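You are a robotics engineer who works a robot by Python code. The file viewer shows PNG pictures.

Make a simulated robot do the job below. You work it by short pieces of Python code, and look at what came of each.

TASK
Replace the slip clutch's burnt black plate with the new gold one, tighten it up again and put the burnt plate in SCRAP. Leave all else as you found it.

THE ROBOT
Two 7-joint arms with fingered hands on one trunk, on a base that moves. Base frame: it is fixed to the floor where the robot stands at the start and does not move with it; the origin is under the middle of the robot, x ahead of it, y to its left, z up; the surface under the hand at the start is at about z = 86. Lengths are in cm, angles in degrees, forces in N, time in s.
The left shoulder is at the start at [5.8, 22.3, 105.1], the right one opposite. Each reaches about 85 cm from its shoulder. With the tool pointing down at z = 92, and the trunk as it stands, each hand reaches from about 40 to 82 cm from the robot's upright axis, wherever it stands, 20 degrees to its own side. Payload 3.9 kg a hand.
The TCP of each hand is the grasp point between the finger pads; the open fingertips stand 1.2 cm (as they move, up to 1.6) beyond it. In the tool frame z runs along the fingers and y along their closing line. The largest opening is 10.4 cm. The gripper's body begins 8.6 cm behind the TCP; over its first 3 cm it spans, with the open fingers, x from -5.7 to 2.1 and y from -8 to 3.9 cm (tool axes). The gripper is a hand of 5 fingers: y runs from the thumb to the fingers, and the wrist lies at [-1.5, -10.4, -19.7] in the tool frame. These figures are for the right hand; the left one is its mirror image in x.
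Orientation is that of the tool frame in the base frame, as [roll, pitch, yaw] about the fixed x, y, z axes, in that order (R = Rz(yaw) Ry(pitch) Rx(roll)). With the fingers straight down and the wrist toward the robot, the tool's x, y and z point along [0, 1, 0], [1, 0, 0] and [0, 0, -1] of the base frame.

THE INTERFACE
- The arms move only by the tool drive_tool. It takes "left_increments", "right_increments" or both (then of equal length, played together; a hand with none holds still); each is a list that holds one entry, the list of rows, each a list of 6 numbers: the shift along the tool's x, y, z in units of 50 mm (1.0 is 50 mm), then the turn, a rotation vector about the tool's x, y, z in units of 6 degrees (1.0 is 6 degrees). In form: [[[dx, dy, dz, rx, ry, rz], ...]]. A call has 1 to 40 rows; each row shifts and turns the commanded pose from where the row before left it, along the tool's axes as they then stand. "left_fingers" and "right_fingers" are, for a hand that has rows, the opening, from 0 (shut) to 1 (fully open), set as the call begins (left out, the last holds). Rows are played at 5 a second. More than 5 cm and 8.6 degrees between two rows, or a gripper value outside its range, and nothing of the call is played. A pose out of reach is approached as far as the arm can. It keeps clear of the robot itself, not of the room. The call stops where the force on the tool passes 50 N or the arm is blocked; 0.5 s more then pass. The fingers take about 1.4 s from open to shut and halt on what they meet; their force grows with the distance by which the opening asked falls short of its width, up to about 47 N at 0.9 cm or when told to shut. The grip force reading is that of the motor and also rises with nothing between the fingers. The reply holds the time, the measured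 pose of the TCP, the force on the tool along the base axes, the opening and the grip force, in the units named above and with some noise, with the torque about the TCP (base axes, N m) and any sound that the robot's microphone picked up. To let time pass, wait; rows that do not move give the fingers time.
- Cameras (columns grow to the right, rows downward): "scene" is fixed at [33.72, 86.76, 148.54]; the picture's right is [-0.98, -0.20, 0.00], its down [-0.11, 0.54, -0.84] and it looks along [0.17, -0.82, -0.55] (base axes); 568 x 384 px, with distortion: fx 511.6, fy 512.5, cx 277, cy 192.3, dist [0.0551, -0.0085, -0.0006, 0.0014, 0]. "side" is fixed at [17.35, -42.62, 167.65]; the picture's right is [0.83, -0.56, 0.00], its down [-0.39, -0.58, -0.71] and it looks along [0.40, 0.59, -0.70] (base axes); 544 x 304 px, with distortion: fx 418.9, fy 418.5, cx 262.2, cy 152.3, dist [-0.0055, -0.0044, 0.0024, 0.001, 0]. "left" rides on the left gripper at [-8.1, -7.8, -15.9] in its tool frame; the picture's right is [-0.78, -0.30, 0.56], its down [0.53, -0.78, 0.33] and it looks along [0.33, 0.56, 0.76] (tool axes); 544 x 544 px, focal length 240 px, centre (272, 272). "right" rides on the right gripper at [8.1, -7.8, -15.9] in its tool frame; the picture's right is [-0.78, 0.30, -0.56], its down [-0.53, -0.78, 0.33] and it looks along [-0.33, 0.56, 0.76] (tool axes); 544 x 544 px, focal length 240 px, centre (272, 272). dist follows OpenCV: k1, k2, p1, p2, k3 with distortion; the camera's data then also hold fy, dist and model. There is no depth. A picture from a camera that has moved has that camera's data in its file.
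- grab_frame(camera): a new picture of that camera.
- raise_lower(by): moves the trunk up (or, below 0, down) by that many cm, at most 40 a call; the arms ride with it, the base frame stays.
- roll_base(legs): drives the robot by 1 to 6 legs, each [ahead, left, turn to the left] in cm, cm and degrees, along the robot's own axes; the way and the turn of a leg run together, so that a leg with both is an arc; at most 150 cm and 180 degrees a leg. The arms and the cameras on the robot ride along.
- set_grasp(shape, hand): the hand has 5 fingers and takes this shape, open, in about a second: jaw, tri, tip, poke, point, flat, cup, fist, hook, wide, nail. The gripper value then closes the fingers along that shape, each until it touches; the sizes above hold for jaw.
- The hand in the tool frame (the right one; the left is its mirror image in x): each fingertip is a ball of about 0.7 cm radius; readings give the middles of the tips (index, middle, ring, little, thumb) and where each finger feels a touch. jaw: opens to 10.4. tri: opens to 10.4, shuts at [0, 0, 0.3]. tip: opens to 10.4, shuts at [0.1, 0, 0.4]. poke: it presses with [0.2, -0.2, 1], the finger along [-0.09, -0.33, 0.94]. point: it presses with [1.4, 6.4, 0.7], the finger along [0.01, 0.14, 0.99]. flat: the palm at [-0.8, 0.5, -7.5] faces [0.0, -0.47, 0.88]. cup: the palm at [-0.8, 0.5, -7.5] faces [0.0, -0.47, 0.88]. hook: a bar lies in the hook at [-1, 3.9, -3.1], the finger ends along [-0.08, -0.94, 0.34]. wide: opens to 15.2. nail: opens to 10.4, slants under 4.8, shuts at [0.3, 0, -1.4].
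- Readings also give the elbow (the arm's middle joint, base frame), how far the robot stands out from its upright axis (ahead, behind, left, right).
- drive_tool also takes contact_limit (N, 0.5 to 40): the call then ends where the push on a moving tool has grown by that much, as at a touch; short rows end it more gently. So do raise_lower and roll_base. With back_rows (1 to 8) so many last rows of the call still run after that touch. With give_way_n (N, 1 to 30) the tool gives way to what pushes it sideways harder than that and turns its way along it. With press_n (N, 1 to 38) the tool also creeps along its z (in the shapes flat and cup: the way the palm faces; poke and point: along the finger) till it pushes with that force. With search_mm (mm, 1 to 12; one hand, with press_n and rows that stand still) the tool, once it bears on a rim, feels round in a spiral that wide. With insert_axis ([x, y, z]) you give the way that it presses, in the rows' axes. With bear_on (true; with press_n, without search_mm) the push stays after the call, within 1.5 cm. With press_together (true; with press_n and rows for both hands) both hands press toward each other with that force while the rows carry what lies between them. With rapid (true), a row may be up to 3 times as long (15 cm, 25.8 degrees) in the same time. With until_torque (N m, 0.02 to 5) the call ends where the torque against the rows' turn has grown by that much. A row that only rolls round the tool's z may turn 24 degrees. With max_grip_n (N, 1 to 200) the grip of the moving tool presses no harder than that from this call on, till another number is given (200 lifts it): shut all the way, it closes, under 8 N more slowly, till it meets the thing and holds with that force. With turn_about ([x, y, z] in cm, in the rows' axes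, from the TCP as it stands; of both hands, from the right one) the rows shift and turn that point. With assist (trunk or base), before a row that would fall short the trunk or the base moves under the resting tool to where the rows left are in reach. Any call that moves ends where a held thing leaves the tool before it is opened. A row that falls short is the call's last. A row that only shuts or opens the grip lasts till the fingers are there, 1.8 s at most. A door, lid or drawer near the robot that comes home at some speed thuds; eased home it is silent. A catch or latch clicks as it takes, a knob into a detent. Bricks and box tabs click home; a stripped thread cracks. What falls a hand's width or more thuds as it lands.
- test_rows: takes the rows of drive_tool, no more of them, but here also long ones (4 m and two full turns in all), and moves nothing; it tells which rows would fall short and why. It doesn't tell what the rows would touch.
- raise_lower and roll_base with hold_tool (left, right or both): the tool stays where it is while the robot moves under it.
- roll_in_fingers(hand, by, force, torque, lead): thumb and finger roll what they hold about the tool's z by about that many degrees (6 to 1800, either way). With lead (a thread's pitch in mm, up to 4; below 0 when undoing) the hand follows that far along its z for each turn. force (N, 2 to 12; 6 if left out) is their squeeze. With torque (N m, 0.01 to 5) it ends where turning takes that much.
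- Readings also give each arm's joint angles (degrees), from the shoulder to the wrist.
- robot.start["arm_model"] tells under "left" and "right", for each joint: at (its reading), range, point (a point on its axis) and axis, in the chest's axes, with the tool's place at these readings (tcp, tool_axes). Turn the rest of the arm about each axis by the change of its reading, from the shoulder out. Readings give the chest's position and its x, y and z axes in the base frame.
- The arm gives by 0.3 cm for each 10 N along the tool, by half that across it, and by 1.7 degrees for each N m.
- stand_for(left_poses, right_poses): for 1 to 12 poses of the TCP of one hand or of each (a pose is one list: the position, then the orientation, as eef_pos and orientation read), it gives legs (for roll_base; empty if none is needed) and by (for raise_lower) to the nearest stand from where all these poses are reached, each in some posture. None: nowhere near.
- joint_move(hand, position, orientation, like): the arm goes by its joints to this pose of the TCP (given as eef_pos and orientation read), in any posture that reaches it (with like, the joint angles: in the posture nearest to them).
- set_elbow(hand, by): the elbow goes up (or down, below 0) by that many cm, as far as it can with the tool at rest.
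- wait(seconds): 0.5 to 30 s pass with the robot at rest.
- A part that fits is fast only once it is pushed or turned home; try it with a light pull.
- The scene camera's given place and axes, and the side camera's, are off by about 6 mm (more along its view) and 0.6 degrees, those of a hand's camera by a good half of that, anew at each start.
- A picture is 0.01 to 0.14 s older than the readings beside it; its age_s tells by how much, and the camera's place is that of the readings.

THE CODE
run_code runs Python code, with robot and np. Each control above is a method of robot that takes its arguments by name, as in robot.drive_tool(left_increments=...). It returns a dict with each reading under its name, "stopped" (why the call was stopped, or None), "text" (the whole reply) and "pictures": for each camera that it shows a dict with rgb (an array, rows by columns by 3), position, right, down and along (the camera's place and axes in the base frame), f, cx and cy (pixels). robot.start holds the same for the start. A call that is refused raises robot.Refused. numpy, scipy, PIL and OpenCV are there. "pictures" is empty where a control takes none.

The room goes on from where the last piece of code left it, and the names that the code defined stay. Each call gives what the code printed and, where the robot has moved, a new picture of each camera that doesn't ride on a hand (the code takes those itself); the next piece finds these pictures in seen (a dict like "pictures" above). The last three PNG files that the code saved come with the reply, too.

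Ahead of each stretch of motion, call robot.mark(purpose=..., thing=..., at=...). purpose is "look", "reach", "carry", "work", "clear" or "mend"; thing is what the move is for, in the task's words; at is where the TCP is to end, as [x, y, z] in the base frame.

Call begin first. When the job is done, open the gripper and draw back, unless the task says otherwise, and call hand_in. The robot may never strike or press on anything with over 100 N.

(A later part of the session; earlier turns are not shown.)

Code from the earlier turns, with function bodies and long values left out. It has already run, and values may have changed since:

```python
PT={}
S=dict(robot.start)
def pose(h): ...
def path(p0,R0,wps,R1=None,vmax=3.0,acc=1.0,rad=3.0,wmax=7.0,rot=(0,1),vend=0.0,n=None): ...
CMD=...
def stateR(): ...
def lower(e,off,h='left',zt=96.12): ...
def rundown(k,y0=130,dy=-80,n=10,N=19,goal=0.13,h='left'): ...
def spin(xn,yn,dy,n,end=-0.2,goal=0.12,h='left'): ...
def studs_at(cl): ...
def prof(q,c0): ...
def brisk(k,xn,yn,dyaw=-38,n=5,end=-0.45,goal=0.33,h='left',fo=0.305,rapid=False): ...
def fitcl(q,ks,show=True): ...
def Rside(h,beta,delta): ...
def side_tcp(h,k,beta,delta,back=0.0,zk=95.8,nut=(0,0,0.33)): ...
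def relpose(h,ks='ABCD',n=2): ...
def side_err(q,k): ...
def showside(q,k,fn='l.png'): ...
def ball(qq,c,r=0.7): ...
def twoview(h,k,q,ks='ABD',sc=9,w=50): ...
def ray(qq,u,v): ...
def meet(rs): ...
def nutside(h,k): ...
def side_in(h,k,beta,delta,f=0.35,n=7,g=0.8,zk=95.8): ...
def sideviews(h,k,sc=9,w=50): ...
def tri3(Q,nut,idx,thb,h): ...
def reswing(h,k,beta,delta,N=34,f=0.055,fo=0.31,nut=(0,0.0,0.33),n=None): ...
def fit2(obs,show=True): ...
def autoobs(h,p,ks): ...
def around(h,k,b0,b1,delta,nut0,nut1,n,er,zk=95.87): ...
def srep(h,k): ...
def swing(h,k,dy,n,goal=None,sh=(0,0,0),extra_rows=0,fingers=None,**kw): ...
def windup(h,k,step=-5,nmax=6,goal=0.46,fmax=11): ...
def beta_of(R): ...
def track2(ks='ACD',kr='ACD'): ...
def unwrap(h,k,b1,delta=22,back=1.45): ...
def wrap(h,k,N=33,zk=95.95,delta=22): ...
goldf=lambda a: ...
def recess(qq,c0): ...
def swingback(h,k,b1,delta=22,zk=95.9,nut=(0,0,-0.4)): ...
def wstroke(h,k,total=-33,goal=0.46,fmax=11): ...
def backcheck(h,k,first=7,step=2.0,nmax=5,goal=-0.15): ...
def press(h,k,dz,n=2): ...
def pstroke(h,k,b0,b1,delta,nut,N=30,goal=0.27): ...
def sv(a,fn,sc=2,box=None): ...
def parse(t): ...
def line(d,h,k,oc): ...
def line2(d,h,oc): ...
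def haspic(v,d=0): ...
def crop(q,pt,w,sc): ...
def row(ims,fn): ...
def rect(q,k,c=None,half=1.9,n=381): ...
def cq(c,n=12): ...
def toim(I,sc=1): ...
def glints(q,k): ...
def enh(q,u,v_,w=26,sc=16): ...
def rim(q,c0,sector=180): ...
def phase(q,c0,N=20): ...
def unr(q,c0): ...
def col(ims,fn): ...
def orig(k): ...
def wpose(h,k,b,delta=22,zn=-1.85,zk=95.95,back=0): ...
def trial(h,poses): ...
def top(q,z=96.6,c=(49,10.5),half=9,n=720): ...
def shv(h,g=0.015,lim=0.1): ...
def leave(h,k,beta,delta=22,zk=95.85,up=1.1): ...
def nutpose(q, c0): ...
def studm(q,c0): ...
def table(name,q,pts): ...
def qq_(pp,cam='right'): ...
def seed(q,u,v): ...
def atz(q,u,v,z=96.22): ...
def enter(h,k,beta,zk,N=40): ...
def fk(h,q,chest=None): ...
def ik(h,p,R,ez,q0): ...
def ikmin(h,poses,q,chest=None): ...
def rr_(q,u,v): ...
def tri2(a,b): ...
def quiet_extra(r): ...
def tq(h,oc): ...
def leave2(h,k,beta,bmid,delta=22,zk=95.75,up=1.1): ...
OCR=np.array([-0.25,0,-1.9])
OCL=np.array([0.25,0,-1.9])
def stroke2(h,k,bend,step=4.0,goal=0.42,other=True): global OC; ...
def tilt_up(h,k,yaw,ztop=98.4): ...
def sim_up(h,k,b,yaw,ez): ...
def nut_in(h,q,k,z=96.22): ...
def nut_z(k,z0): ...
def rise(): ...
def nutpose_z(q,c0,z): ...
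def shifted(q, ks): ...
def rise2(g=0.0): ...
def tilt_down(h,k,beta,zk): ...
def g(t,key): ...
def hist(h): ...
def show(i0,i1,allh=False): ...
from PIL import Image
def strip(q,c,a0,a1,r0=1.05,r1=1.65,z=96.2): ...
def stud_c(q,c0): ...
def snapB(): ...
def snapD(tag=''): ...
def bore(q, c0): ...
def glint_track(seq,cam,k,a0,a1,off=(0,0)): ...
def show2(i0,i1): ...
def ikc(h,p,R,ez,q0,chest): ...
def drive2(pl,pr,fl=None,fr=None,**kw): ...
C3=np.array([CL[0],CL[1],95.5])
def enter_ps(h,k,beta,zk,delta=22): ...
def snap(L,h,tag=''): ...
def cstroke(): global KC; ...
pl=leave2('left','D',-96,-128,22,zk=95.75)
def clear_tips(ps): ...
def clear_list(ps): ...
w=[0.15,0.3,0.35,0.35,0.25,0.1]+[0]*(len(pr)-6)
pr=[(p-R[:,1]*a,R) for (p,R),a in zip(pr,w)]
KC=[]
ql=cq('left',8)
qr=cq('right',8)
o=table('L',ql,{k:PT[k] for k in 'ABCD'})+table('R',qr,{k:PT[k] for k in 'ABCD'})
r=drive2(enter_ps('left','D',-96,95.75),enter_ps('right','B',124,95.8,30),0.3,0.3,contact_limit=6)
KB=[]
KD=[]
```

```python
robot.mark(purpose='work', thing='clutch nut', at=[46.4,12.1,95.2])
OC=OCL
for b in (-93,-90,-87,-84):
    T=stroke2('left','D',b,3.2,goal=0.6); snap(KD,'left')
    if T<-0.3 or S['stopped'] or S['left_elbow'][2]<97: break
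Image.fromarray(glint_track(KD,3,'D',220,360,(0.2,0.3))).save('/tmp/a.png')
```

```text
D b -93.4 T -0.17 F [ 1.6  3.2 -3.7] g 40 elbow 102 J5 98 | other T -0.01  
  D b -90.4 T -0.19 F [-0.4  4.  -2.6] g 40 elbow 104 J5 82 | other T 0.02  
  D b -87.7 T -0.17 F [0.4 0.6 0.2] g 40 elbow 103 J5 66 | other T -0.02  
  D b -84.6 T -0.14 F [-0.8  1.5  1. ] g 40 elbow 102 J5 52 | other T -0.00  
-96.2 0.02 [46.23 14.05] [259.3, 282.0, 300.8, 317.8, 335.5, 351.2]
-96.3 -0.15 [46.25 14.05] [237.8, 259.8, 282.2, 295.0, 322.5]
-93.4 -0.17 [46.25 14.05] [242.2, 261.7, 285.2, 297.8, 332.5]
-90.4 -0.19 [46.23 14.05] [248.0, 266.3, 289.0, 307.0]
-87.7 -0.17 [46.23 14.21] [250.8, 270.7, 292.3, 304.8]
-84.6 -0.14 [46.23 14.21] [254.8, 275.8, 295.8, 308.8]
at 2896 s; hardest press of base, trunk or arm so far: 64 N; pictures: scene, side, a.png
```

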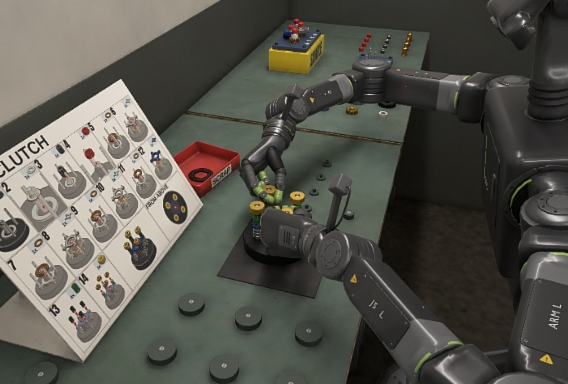

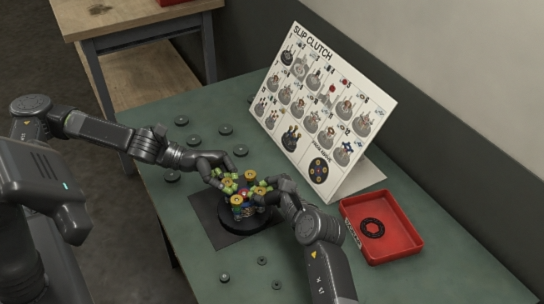

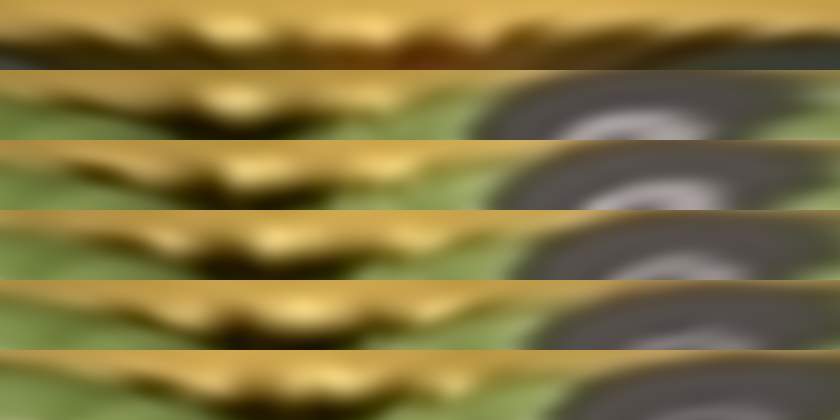

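```python
OC=OCL
n0=len(KD)-1
for b in (-90,-95,-99,-102,-105):
    T=stroke2('left','D',b,5.5,goal=0.47); snap(KD,'left')
    if T>0.45 or S['stopped'] or S['left_elbow'][2]<97: break
Image.fromarray(glint_track(KD[:1]+KD[n0:],3,'D',220,360,(0.2,0.3))).save('/tmp/a.png')
```

```text
D b -89.8 T -0.11 F [-0.6  0.1  2.7] g 40 elbow 103 J5 78 | other T 0.03  
  D b -95.1 T 0.05 F [-1.   0.1  2.3] g 40 elbow 103 J5 108 | other T -0.00  
  D b -98.6 T 0.12 F [-2.1 -1.   5.3] g 40 elbow 103 J5 121 | other T 0.03  
  D b -101.6 T 0.23 F [-1.7 -1.6  2.4] g 40 elbow 102 J5 127 | other T -0.01  
  D b -104.9 T 0.20 F [-1.1 -3.   2.8] g 40 elbow 102 J5 132 | other T -0.03  
-96.2 0.02 [46.23 14.05] [259.3, 282.0, 300.8, 317.8, 335.5, 351.2]
-84.6 -0.14 [46.23 14.21] [254.8, 275.8, 295.8, 308.8]
-89.8 -0.11 [46.23 14.21] [255.2, 276.0, 295.2, 309.7]
-95.1 0.05 [46.23 14.21] [233.5, 252.8, 275.0, 295.8, 326.2]
-98.6 0.12 [46.23 14.21] [230.5, 252.3, 273.3, 293.2, 319.0, 352.5]
-101.6 0.23 [46.23 14.21] [250.5, 271.0, 288.7, 311.8]
-104.9 0.2 [46.23 14.21] [248.0, 266.0, 284.5, 309.0, 347.3, 355.3]
at 2899 s; hardest press of base, trunk or arm so far: 64 N; pictures: scene, side, a.png
```

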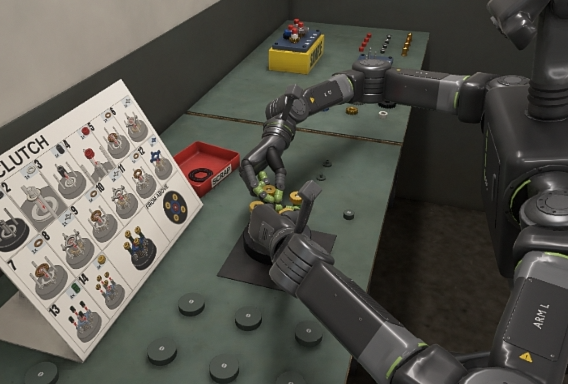

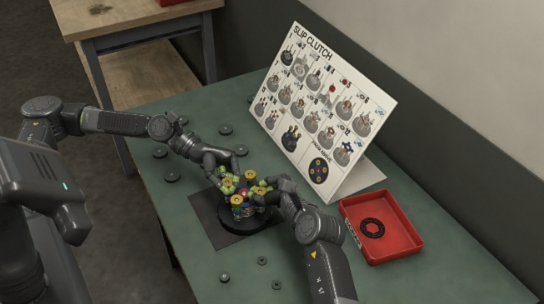

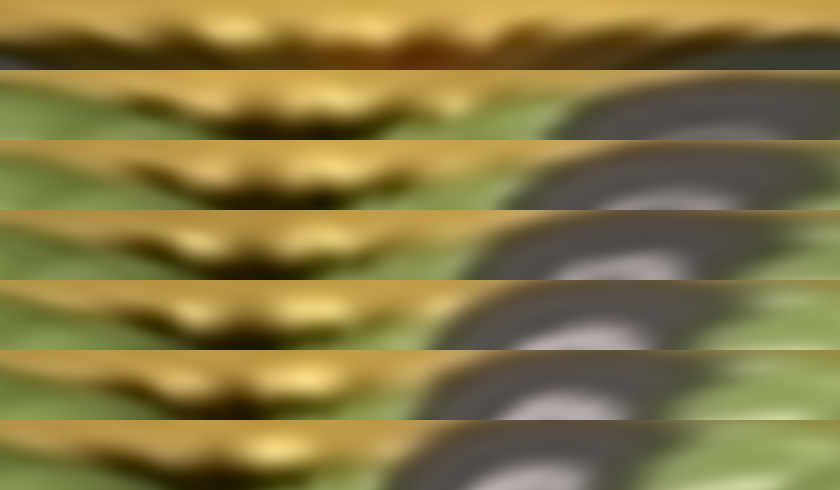

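```python
OC=OCL
KD=[]
unwrap('left','D',-72,back=1.35); snap(KD,'left','open')
print(S['left_joint angles'],S['left_elbow'],S['left_force'])
wrap('left','D',N=40,zk=95.75); snap(KD,'left','closed')
for b in (-78,-84,-88,-92,-96,-100,-104):
    T=stroke2('left','D',b,6.2,goal=0.5); snap(KD,'left')
    if T>0.47 or S['stopped'] or S['left_elbow'][2]<97: break
Image.fromarray(glint_track(KD,3,'D',220,360,(0.2,0.3))).save('/tmp/a.png')
```

```text
left t 2901.7 pos [46.53, 13.41, 95.74] ori [179.9, 68.0, 107.6] F [-0.8, 0.0, -1.0] T [-0.01, -0.01, 0.02] gap 3.12 grip 0.1 stopped None
    err [-0.1  -0.21  0.12]
    tips [-0.01, 2.3, 0.43] [-0.02, -2.29, 0.31] touch [] []
[76.4, 76.4, -73.6, 138.9, 25.2, -33.1, 137.3] [14.38, 53.88, 102.15] [-0.8, 0.0, -1.0]
    nut before [ 0.21 -0.14 -0.68]
left t 2903.0 pos [46.76, 12.69, 95.28] ori [179.8, 67.9, 107.7] F [3.4, 3.1, -0.1] T [0.0, -0.01, -0.1] gap 1.87 grip 9.9 stopped None
    err [0.01 0.09 0.05]
left t 2903.9 pos [46.96, 12.39, 95.27] ori [179.4, 67.9, 107.0] F [3.1, 2.8, 0.0] T [0.1, -0.02, -0.21] gap 1.38 grip 40.3 stopped None
    err [ 0.17 -0.08  0.1 ]
  >> beta -72.4 Tnut -0.14 Ftool [ 0.7  3.8 -1.6] g 40.3 tips [-0.3, 0.37, -0.04] [-0.2, -0.87, 0.02] touch [[-0.2, 0.92, -0.97], [0.72, 0.29, -3.33], -, -, [-0.24, -1.24, -1.39]] nut [ 0.19 -0.25 -1.88]
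  D b -78.0 T 0.06 F [ 0.7  3.4 -2.1] g 40 elbow 102 J5 32 | other T -0.02  
  D b -83.7 T 0.20 F [-0.2  2.  -0.1] g 34 elbow 103 J5 47 | other T -0.01  
  D b -86.6 T 0.22 F [ 0.8  2.6 -0.5] g 32 elbow 104 J5 59 | other T -0.02  
  D b -87.4 T 0.26 F [ 0.2 -2.5  0.4] g 40 elbow 104 J5 62 | other T -0.03  
  D b -90.5 T 0.26 F [-1.3 -0.3  2.3] g 40 elbow 105 J5 84 | other T -0.00  
  D b -91.6 T 0.31 F [-2.   0.3  4.6] g 40 elbow 105 J5 93 | other T -0.05  
  D b -94.3 T 0.18 F [ 0.   2.1 -2.2] g 40 elbow 105 J5 110 | other T -0.04  
  D b -95.4 T 0.28 F [ 1.5  0.3 -3.5] g 40 elbow 104 J5 114 | other T -0.03  
  D b -98.3 T 0.30 F [ 1.   1.4 -4.4] g 40 elbow 104 J5 124 | other T -0.02  
  D b -99.4 T 0.29 F [ 1.2 -0.9 -3.2] g 40 elbow 103 J5 127 | other T -0.03  
  D b -102.2 T 0.21 F [ 1.5 -1.4 -3.6] g 41 elbow 103 J5 133 | other T -0.02  
  D b -103.5 T 0.16 F [ 1.  -0.5 -3.3] g 40 elbow 103 J5 135 | other T -0.02  
-72.3 0.01 [46.19 14.37] [225.3, 246.7, 266.0, 287.7, 307.3]
-72.4 -0.14 [46.19 14.37] [229.3, 249.8, 266.8, 290.2, 322.0]
-78.0 0.06 [46.19 14.37] [228.0, 246.5, 265.8, 288.0, 315.0]
-83.7 0.2 [46.19 14.37] [236.7, 260.7, 282.5, 301.0, 319.8]
-87.4 0.26 [46.19 14.37] [256.3, 277.3, 297.0, 309.8]
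-91.6 0.31 [46.19 14.37] [256.0, 277.0, 296.8, 308.0]
-95.4 0.28 [46.19 14.37] [256.5, 277.5, 297.2, 356.0]
-99.4 0.29 [46.19 14.37] [256.3, 277.3, 297.5, 319.7, 352.0]
-103.5 0.16 [46.19 14.37] [256.3, 276.8, 312.7, 358.2]
at 2913 s; hardest press of base, trunk or arm so far: 64 N; pictures: scene, side, a.png
```

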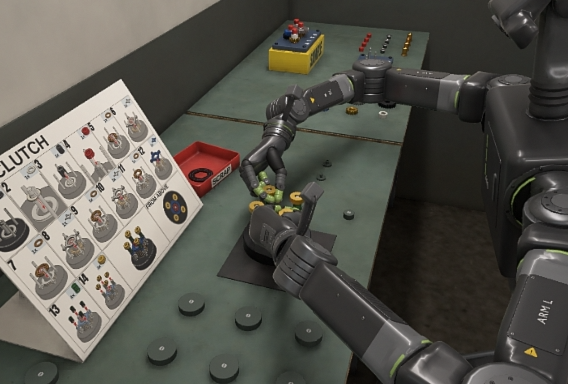

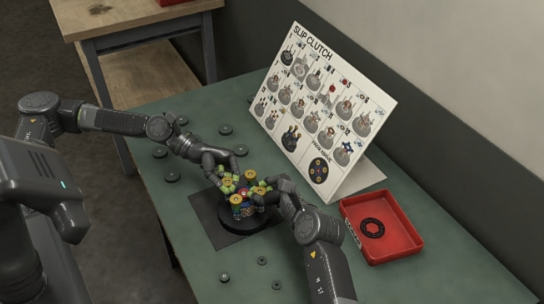

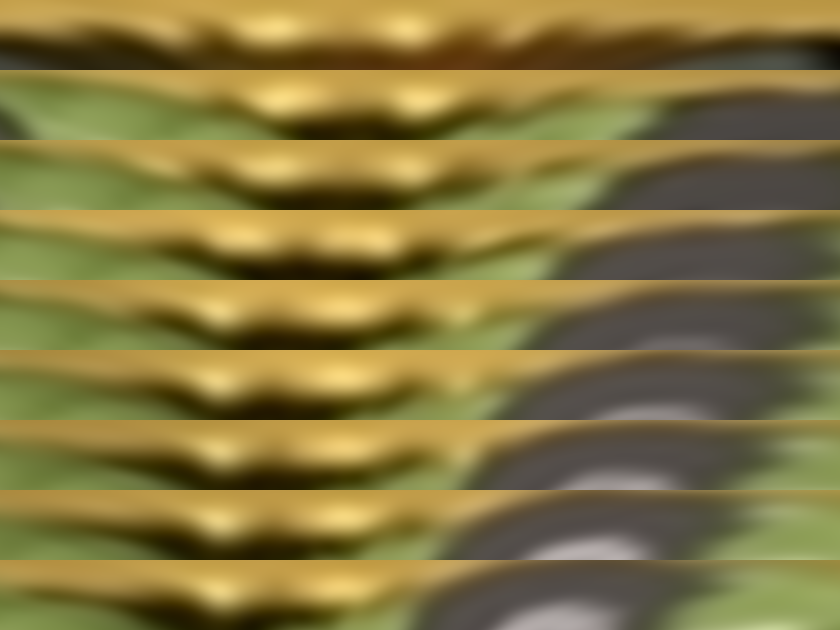

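```python
robot.mark(purpose='work', thing='clutch nut', at=[50.2,9.3,95.0])
OC=OCR
KB=[]; snap(KB,'right')
for b in (119,114,110,106,102,98):
    T=stroke2('right','B',b,5.2,goal=0.47); snap(KB,'right')
    if T>0.45 or S['stopped'] or S['right_elbow'][2]<98: break
Image.fromarray(glint_track(KB,2,'B',50,190,(-0.1,-0.2))).save('/tmp/a.png')
print(S['right_joint angles'],S['right_elbow'])
```

```text
B b 119.2 T 0.19 F [ 1.4 -2.4  2.1] g 40 elbow 104 J5 -62 | other T 0.16  
  B b 116.9 T 0.28 F [ 2.3 -2.6  1.8] g 40 elbow 105 J5 -66 | other T 0.18  
  B b 115.1 T 0.39 F [1.9 2.6 1.1] g 40 elbow 106 J5 -69 | other T 0.14  
  B b 111.9 T 0.52 F [1.4 4.9 0.1] g 40 elbow 109 J5 -75 | other T 0.15  
124.2 -0.02 [50.49  7.48] [97.8, 118.0, 139.7, 172.8]
119.2 0.19 [50.49  7.48] [92.5, 117.5, 133.8, 167.5, 177.5]
115.1 0.39 [50.67  7.28] [82.7, 93.3, 117.7, 134.2, 163.5, 171.0, 182.7]
111.9 0.52 [50.67  7.28] [80.0, 93.0, 117.7, 133.7, 163.0, 181.2]
[107.7, 32.9, -102.9, 102.6, -75.2, 13.5, -120.0] [33.7, -38.38, 108.85]
at 2916 s; hardest press of base, trunk or arm so far: 64 N; pictures: scene, side, a.png
```

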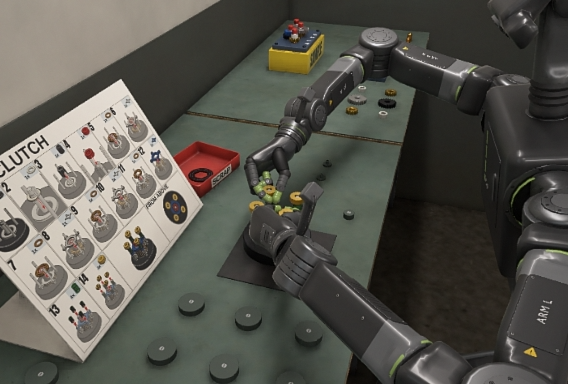

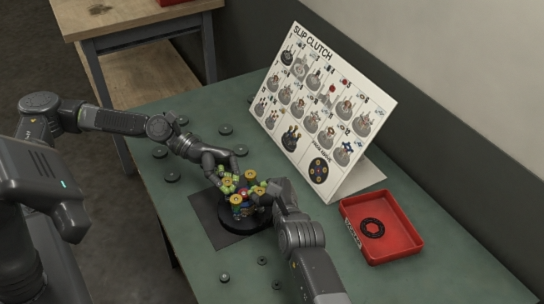

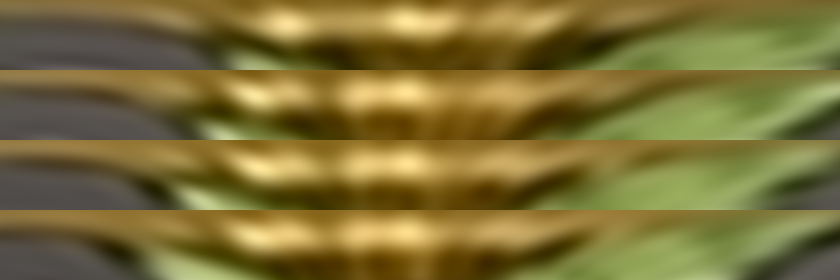

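```python
OC=OCR
stroke2('right','B',117.5,6,goal=0.8)
robot.mark(purpose='work', thing='clutch nut', at=[46.4,12.2,95.2])
OC=OCL
KD=[]
unwrap('left','D',-71,back=1.35); snap(KD,'left','open')
wrap('left','D',N=40,zk=95.75); snap(KD,'left','closed')
for b in (-77,-82,-85,-88,-91,-94,-97,-100):
    T=stroke2('left','D',b,6.2,goal=0.44); snap(KD,'left')
    if T>0.42 or S['stopped'] or S['left_elbow'][2]<97: break
Image.fromarray(glint_track(KD,3,'D',220,360,(0.2,0.3))).save('/tmp/a.png')
```

```text
B b 114.9 T 0.35 F [ 3.  -0.9  0.3] g 40 elbow 106 J5 -69 | other T 0.15  
  B b 117.4 T 0.12 F [ 3.9 -1.9  1.6] g 40 elbow 104 J5 -66 | other T 0.16  
left t 2919.6 pos [46.59, 13.54, 95.82] ori [-179.9, 68.3, 108.9] F [0.6, 0.0, 0.3] T [-0.01, 0.03, 0.0] gap 3.2 grip 0.1 stopped None
    err [ 0.   -0.31  0.08]
    tips [0.01, 2.26, 0.38] [-0.02, -2.44, 0.29] touch [] []
    nut before [ 0.24 -0.23 -0.56]
left t 2920.9 pos [46.81, 12.87, 95.36] ori [180.0, 68.2, 109.0] F [-0.1, 3.8, 0.3] T [-0.02, 0.02, -0.06] gap 1.33 grip 10.5 stopped None
    err [0.1  0.2  0.11]
left t 2921.7 pos [46.89, 12.48, 95.2] ori [179.9, 68.3, 108.8] F [2.5, 3.0, -1.4] T [0.05, -0.06, -0.22] gap 1.29 grip 40.2 stopped None
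    err [ 0.13 -0.06  0.  ]
  >> beta -71.1 Tnut -0.16 Ftool [ 2.1  3.3 -1.4] g 40.2 tips [-0.18, 0.48, -0.07] [-0.23, -0.78, 0.06] touch [[-0.24, 1.03, -0.97], [0.73, 0.55, -3.26], -, -, [-0.04, -0.96, -1.27]] nut [ 0.07 -0.17 -1.81]
  D b -73.7 T -0.08 F [ 0.6  2.  -3.5] g 40 elbow 103 J5 22 | other T 0.17  
  D b -77.1 T 0.04 F [ 1.2 -0.9 -1.7] g 40 elbow 103 J5 27 | other T 0.13  
  D b -82.2 T 0.11 F [ 2.5  0.3 -0.9] g 40 elbow 104 J5 38 | other T 0.14  
  D b -84.9 T 0.22 F [ 5.9 -0.1  0.3] g 40 elbow 104 J5 46 | other T 0.10  
  D b -87.3 T 0.46 F [ 0.9 -0.8  4.6] g 40 elbow 105 J5 57 | other T 0.19  
-71.2 0.01 [46.41 14.4 ] [235.7, 257.3, 279.3, 298.3]
-71.1 -0.16 [46.41 14.4 ] [234.5, 260.8, 283.3, 300.5, 325.5]
-77.1 0.04 [46.41 14.4 ] [245.5, 259.8, 282.8, 303.0, 316.8]
-82.2 0.11 [46.41 14.4 ] [246.0, 258.7, 281.3, 300.2, 309.0]
-84.9 0.22 [46.41 14.4 ] [256.7, 279.2, 305.8]
-87.3 0.46 [46.43 14.44] [239.7, 256.8, 278.3, 297.5]
at 2925 s; hardest press of base, trunk or arm so far: 64 N; pictures: scene, side, a.png
```

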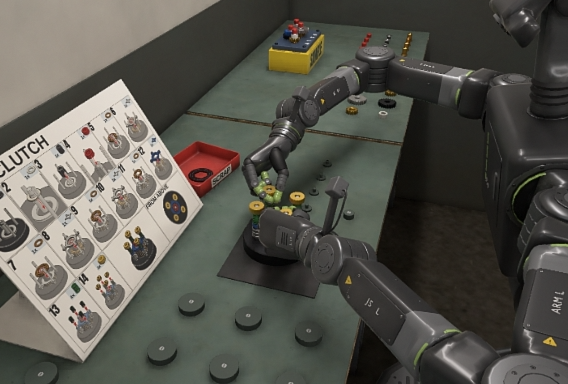

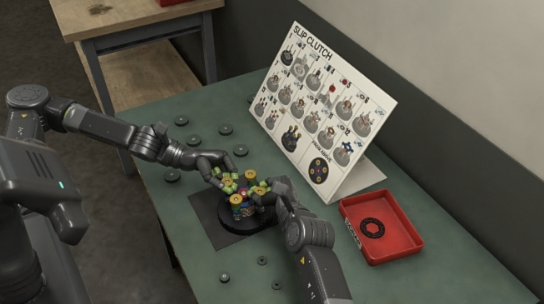

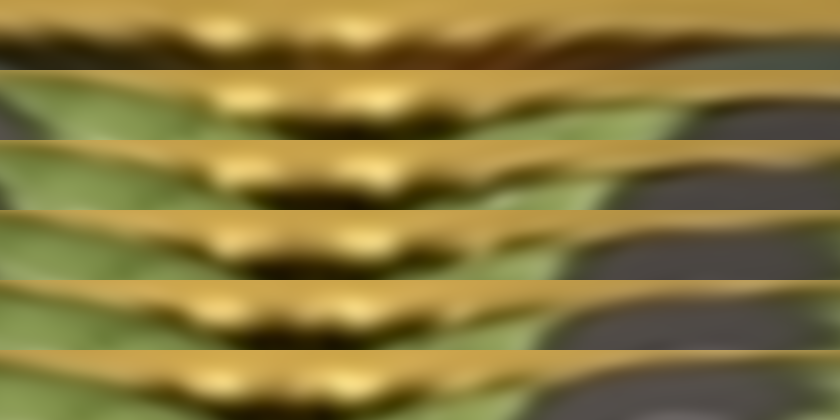

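```python
OC=OCL
stroke2('left','D',-84,6,goal=0.8)
track2('AC','AC')
print(np.round(nutside('left','D'),2),np.round(nutside('right','B'),2),pose('left')[0]-CMD['left'][0],pose('right')[0]-CMD['right'][0])
def out_path(h,k,end):
    p0,R0=CMD[h]; z=R0[:,2]; y=R0[:,1]; dy=(R0.T@(np.array([PT[k][0],PT[k][1],95.8])-p0))[1]
    ps=[(p0-z*1.0+y*dy*0.5,R0),(p0-z*1.5+y*dy,R0),(p0-z*2.1+y*dy,R0),(p0-z*3.1+y*dy+[0,0,0.2],R0)]
    return ps+path(ps[-1][0],R0,[p0-z*5.5+[0,0,1.5],end],R0,vmax=2.8,acc=1.2,rad=2.5)
pl=out_path('left','D',np.array([47.0,25.0,109.0])); pr=out_path('right','B',np.array([50.0,-4.0,109.0]))
print(len(pl),len(pr),clear_tips(pl),clear_tips(pr)); print(trial('left',pl)); print(trial('right',pr))
for h,ps in (('left',pl),('right',pr)): print([(x[0][[3,4,5,6]].tolist(),float(x[1])) for x in ikmin(h,ps,np.array(S[h+'_joint angles'],float))][::2])
```

```text
D b -84.7 T 0.32 F [-0.2  0.  -2.8] g 30 elbow 104 J5 46 | other T 0.12  
  D b -83.7 T 0.20 F [ 0.8  3.3 -1.9] g 40 elbow 104 J5 43 | other T 0.11  
clutch [48.58 10.9  33.82] cam [-0.06 -0.14 -0.05  0.06 -0.03 -0.    0.04  0.15 -0.05 -0.05  0.02 -0.01] cost 3.3
    moved [ 0.76 -2.56 -5.38]
[ 0.12  0.03 -1.89] [-0.29 -0.12 -1.93] [ 0.11727081 -0.11538293  0.13293567] [-0.30629384  0.20808638 -0.03412009]
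12 12 0.2 0.2
every row is in reach
left fingertips at the last pose, as now bent (base frame): [[47.4, 24.7, 109.5], [46.3, 30.7, 110.6], [45.9, 31.8, 109.3], [45.7, 32.7, 108.4], [46.4, 24.5, 109.4]]
every row is in reach
right fingertips at the last pose, as now bent (base frame): [[50.0, -3.7, 109.2], [52.4, -9.0, 111.1], [52.6, -10.3, 110.0], [53.0, -11.3, 109.2], [48.9, -4.2, 109.2]]
[([131.0, 51.0, -14.0, 111.0], 104.6), ([130.0, 59.0, -13.0, 104.0], 105.1), ([130.0, 79.0, -13.0, 86.0], 105.6), ([127.0, 106.0, -20.0, 62.0], 105.7), ([122.0, 119.0, -30.0, 54.0], 105.9), ([117.0, 124.0, -36.0, 51.0], 106.1)]
[([97.0, -64.0, 26.0, -139.0], 104.6), ([97.0, -63.0, 28.0, -140.0], 104.5), ([95.0, -60.0, 31.0, -142.0], 104.8), ([95.0, -57.0, 37.0, -144.0], 106.1), ([97.0, -53.0, 43.0, -143.0], 107.5), ([97.0, -51.0, 47.0, -144.0], 108.4)]
at 2927 s; hardest press of base, trunk or arm so far: 64 N; pictures: scene, side
```

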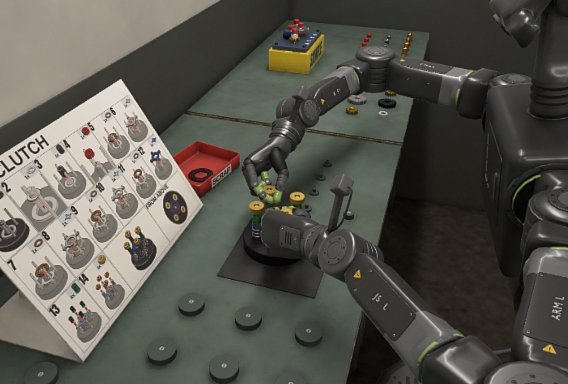

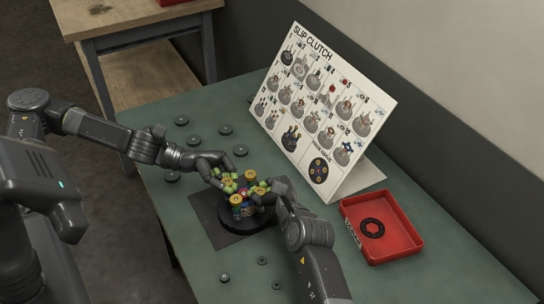

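```python
robot.mark(purpose='clear', thing='slip clutch', at=[50.0,-4.0,109.0])
KE=[]; snap(KE,'left','held')
r=drive2(pl[:5],pr[:5],0.3,0.3)
snap(KE,'left','open')
track2('ABCD','ABCD')
Image.fromarray(np.vstack([glint_track(KE,3,'D',220,360,(0.2,0.3)),glint_track(KE,2,'B',50,190,(-0.1,-0.2))])).save('/tmp/a.png')
row([crop(KE[-1][2],C3,90,3),crop(KE[-1][3],C3,90,3)],'/tmp/b.png')
```

```text
left t 2928.9 pos [46.14, 16.09, 97.44] ori [-179.9, 68.1, 95.8] F [-0.4, -0.4, -0.8] T [0.02, -0.01, -0.01] gap 3.14 grip 0.0 stopped None
    err [ 0.04 -0.13  0.2 ]
    J [106.0, 82.9, -100.6, 130.4, 78.1, -13.9, 86.5] elbow [11.75, 54.51, 105.61]
right t 2928.9 pos [51.52, 6.08, 97.78] ori [179.4, -60.0, 117.8] F [0.2, 0.6, -0.6] T [0.0, 0.01, 0.0] gap 3.17 grip 0.1 stopped None
    err [-0.25  0.2  -0.  ]
    J [98.2, 36.1, -86.0, 96.3, -61.2, 30.7, -141.8] elbow [33.43, -39.92, 104.71]
clutch [48.41 11.   34.04] cam [-0.13 -0.03 -0.03  0.02 -0.05 -0.01  0.06  0.05 -0.09 -0.03  0.01 -0.01] cost 3.0
    moved [ 0.59 -2.46 -5.16]
-83.7 0.2 [46.43 14.49] [241.3, 257.8, 278.5, 296.7]
-84.3 -0.02 [46.19 14.49] [257.0, 279.5, 296.5, 313.3]
-83.7 0.2 [50.59  7.5 ] [93.8, 117.8, 135.5, 167.7, 180.5]
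-84.3 -0.02 [50.65  7.38] [78.8, 93.5, 114.2, 136.5, 149.2]
at 2929 s; hardest press of base, trunk or arm so far: 64 N; pictures: scene, side, a.png, b.png
```

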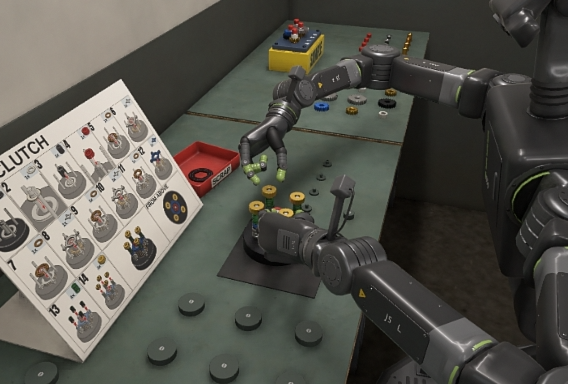

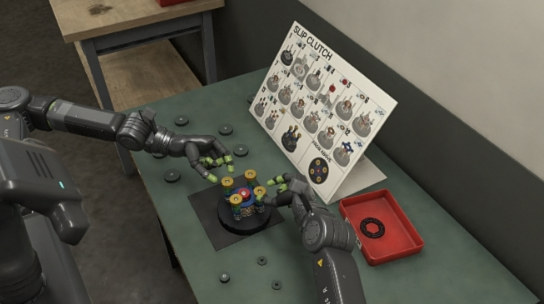

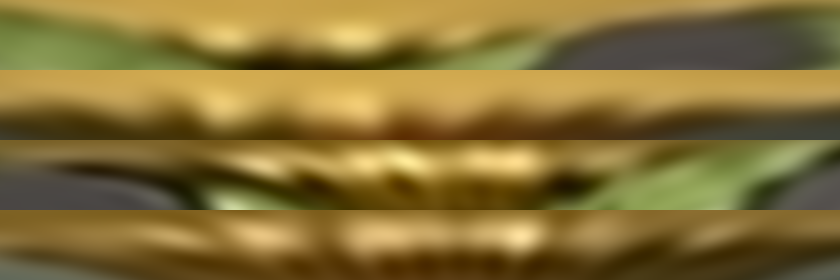

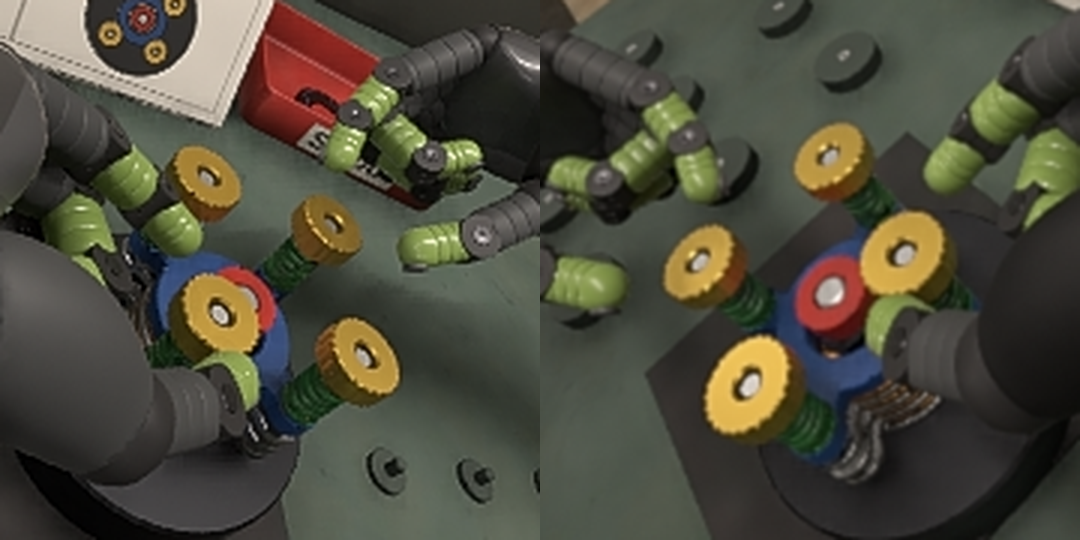

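```python
pl2=path(*CMD['left'],[np.array([47.0,25.0,109.0])],vmax=2.8,acc=1.0); pr2=path(*CMD['right'],[np.array([50.0,-4.0,109.0])],vmax=2.8,acc=1.0)
r=drive2(pl2,pr2,0.8,0.8)
qs=cq('scene',8); qd=cq('side',8); ql=cq('left',6); qr=cq('right',6)
st=robot.start['pictures']
def up(a,s): return Image.fromarray(np.clip(a,0,255).astype(np.uint8)).resize((int(a.shape[1]*s),int(a.shape[0]*s)),Image.LANCZOS)
row([up(st['scene']['rgb'],1.4),up(qs['rgb'],1.4)],'/tmp/a.png')
row([up(st['side']['rgb'],1.45),up(qd['rgb'],1.45)],'/tmp/b.png')
row([up(ql['rgb'],1.4),up(qr['rgb'],1.4)],'/tmp/c.png')
```

```text
left t 2931.2 pos [47.02, 24.79, 109.1] ori [-179.9, 68.1, 95.8] F [0.2, -0.5, 0.0] T [0.0, 0.01, -0.01] gap 8.43 grip 0.2 stopped None
    err [ 0.02 -0.21  0.1 ]
    J [116.1, 88.3, -86.7, 116.8, 123.7, -37.8, 52.1] elbow [8.8, 54.89, 105.79]
right t 2931.2 pos [49.54, -4.01, 109.04] ori [179.4, -60.0, 117.7] F [0.4, -0.3, -1.2] T [-0.02, 0.03, 0.01] gap 8.46 grip 0.0 stopped None
    err [-0.46 -0.01  0.04]
    J [107.2, 49.1, -77.4, 98.1, -50.0, 47.5, -143.0] elbow [28.83, -45.96, 108.36]
at 2931 s; hardest press of base, trunk or arm so far: 64 N; pictures: scene, side, a.png, b.png, c.png
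```

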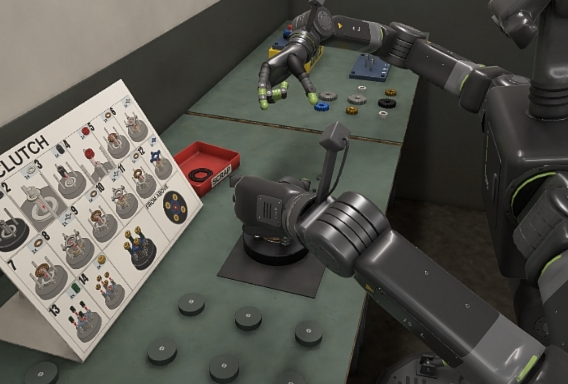

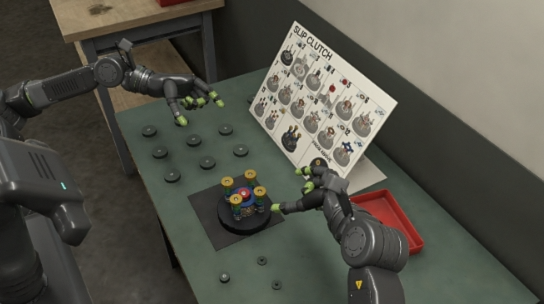

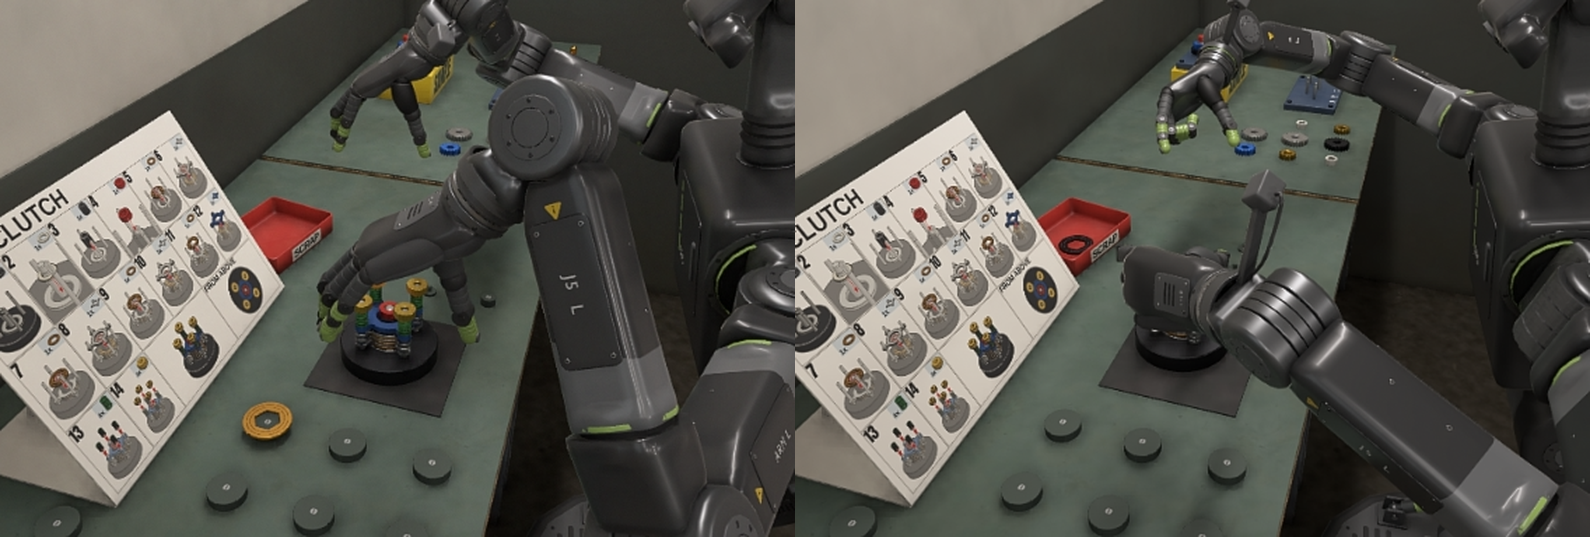

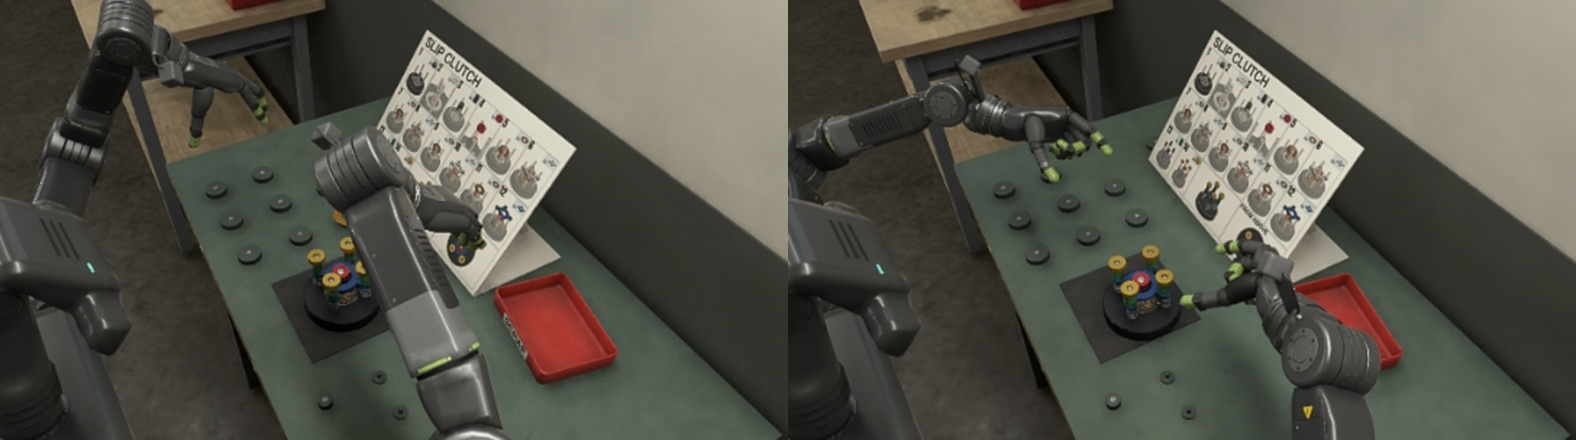

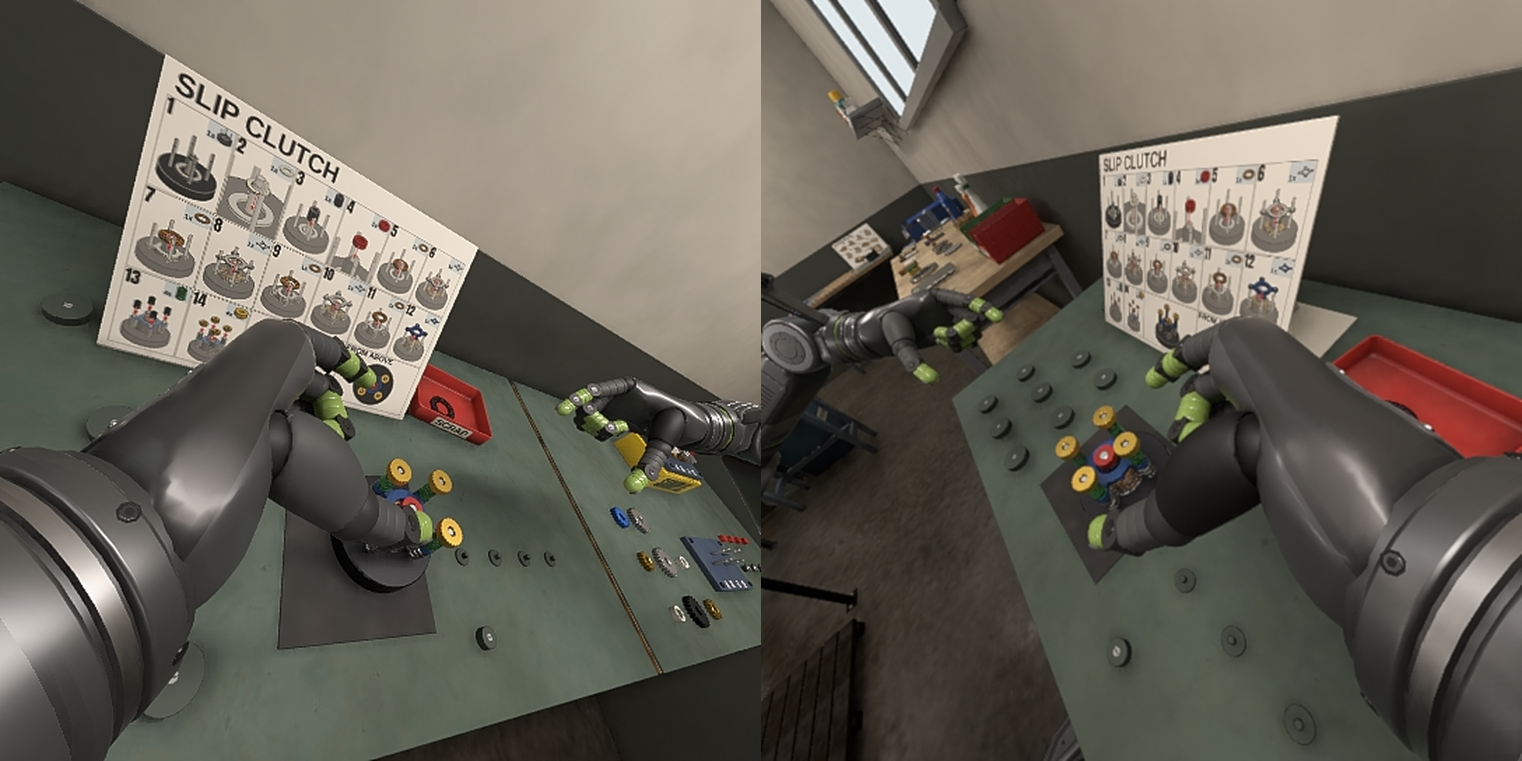

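Request:
hand_in()

```text
Handed in.
```

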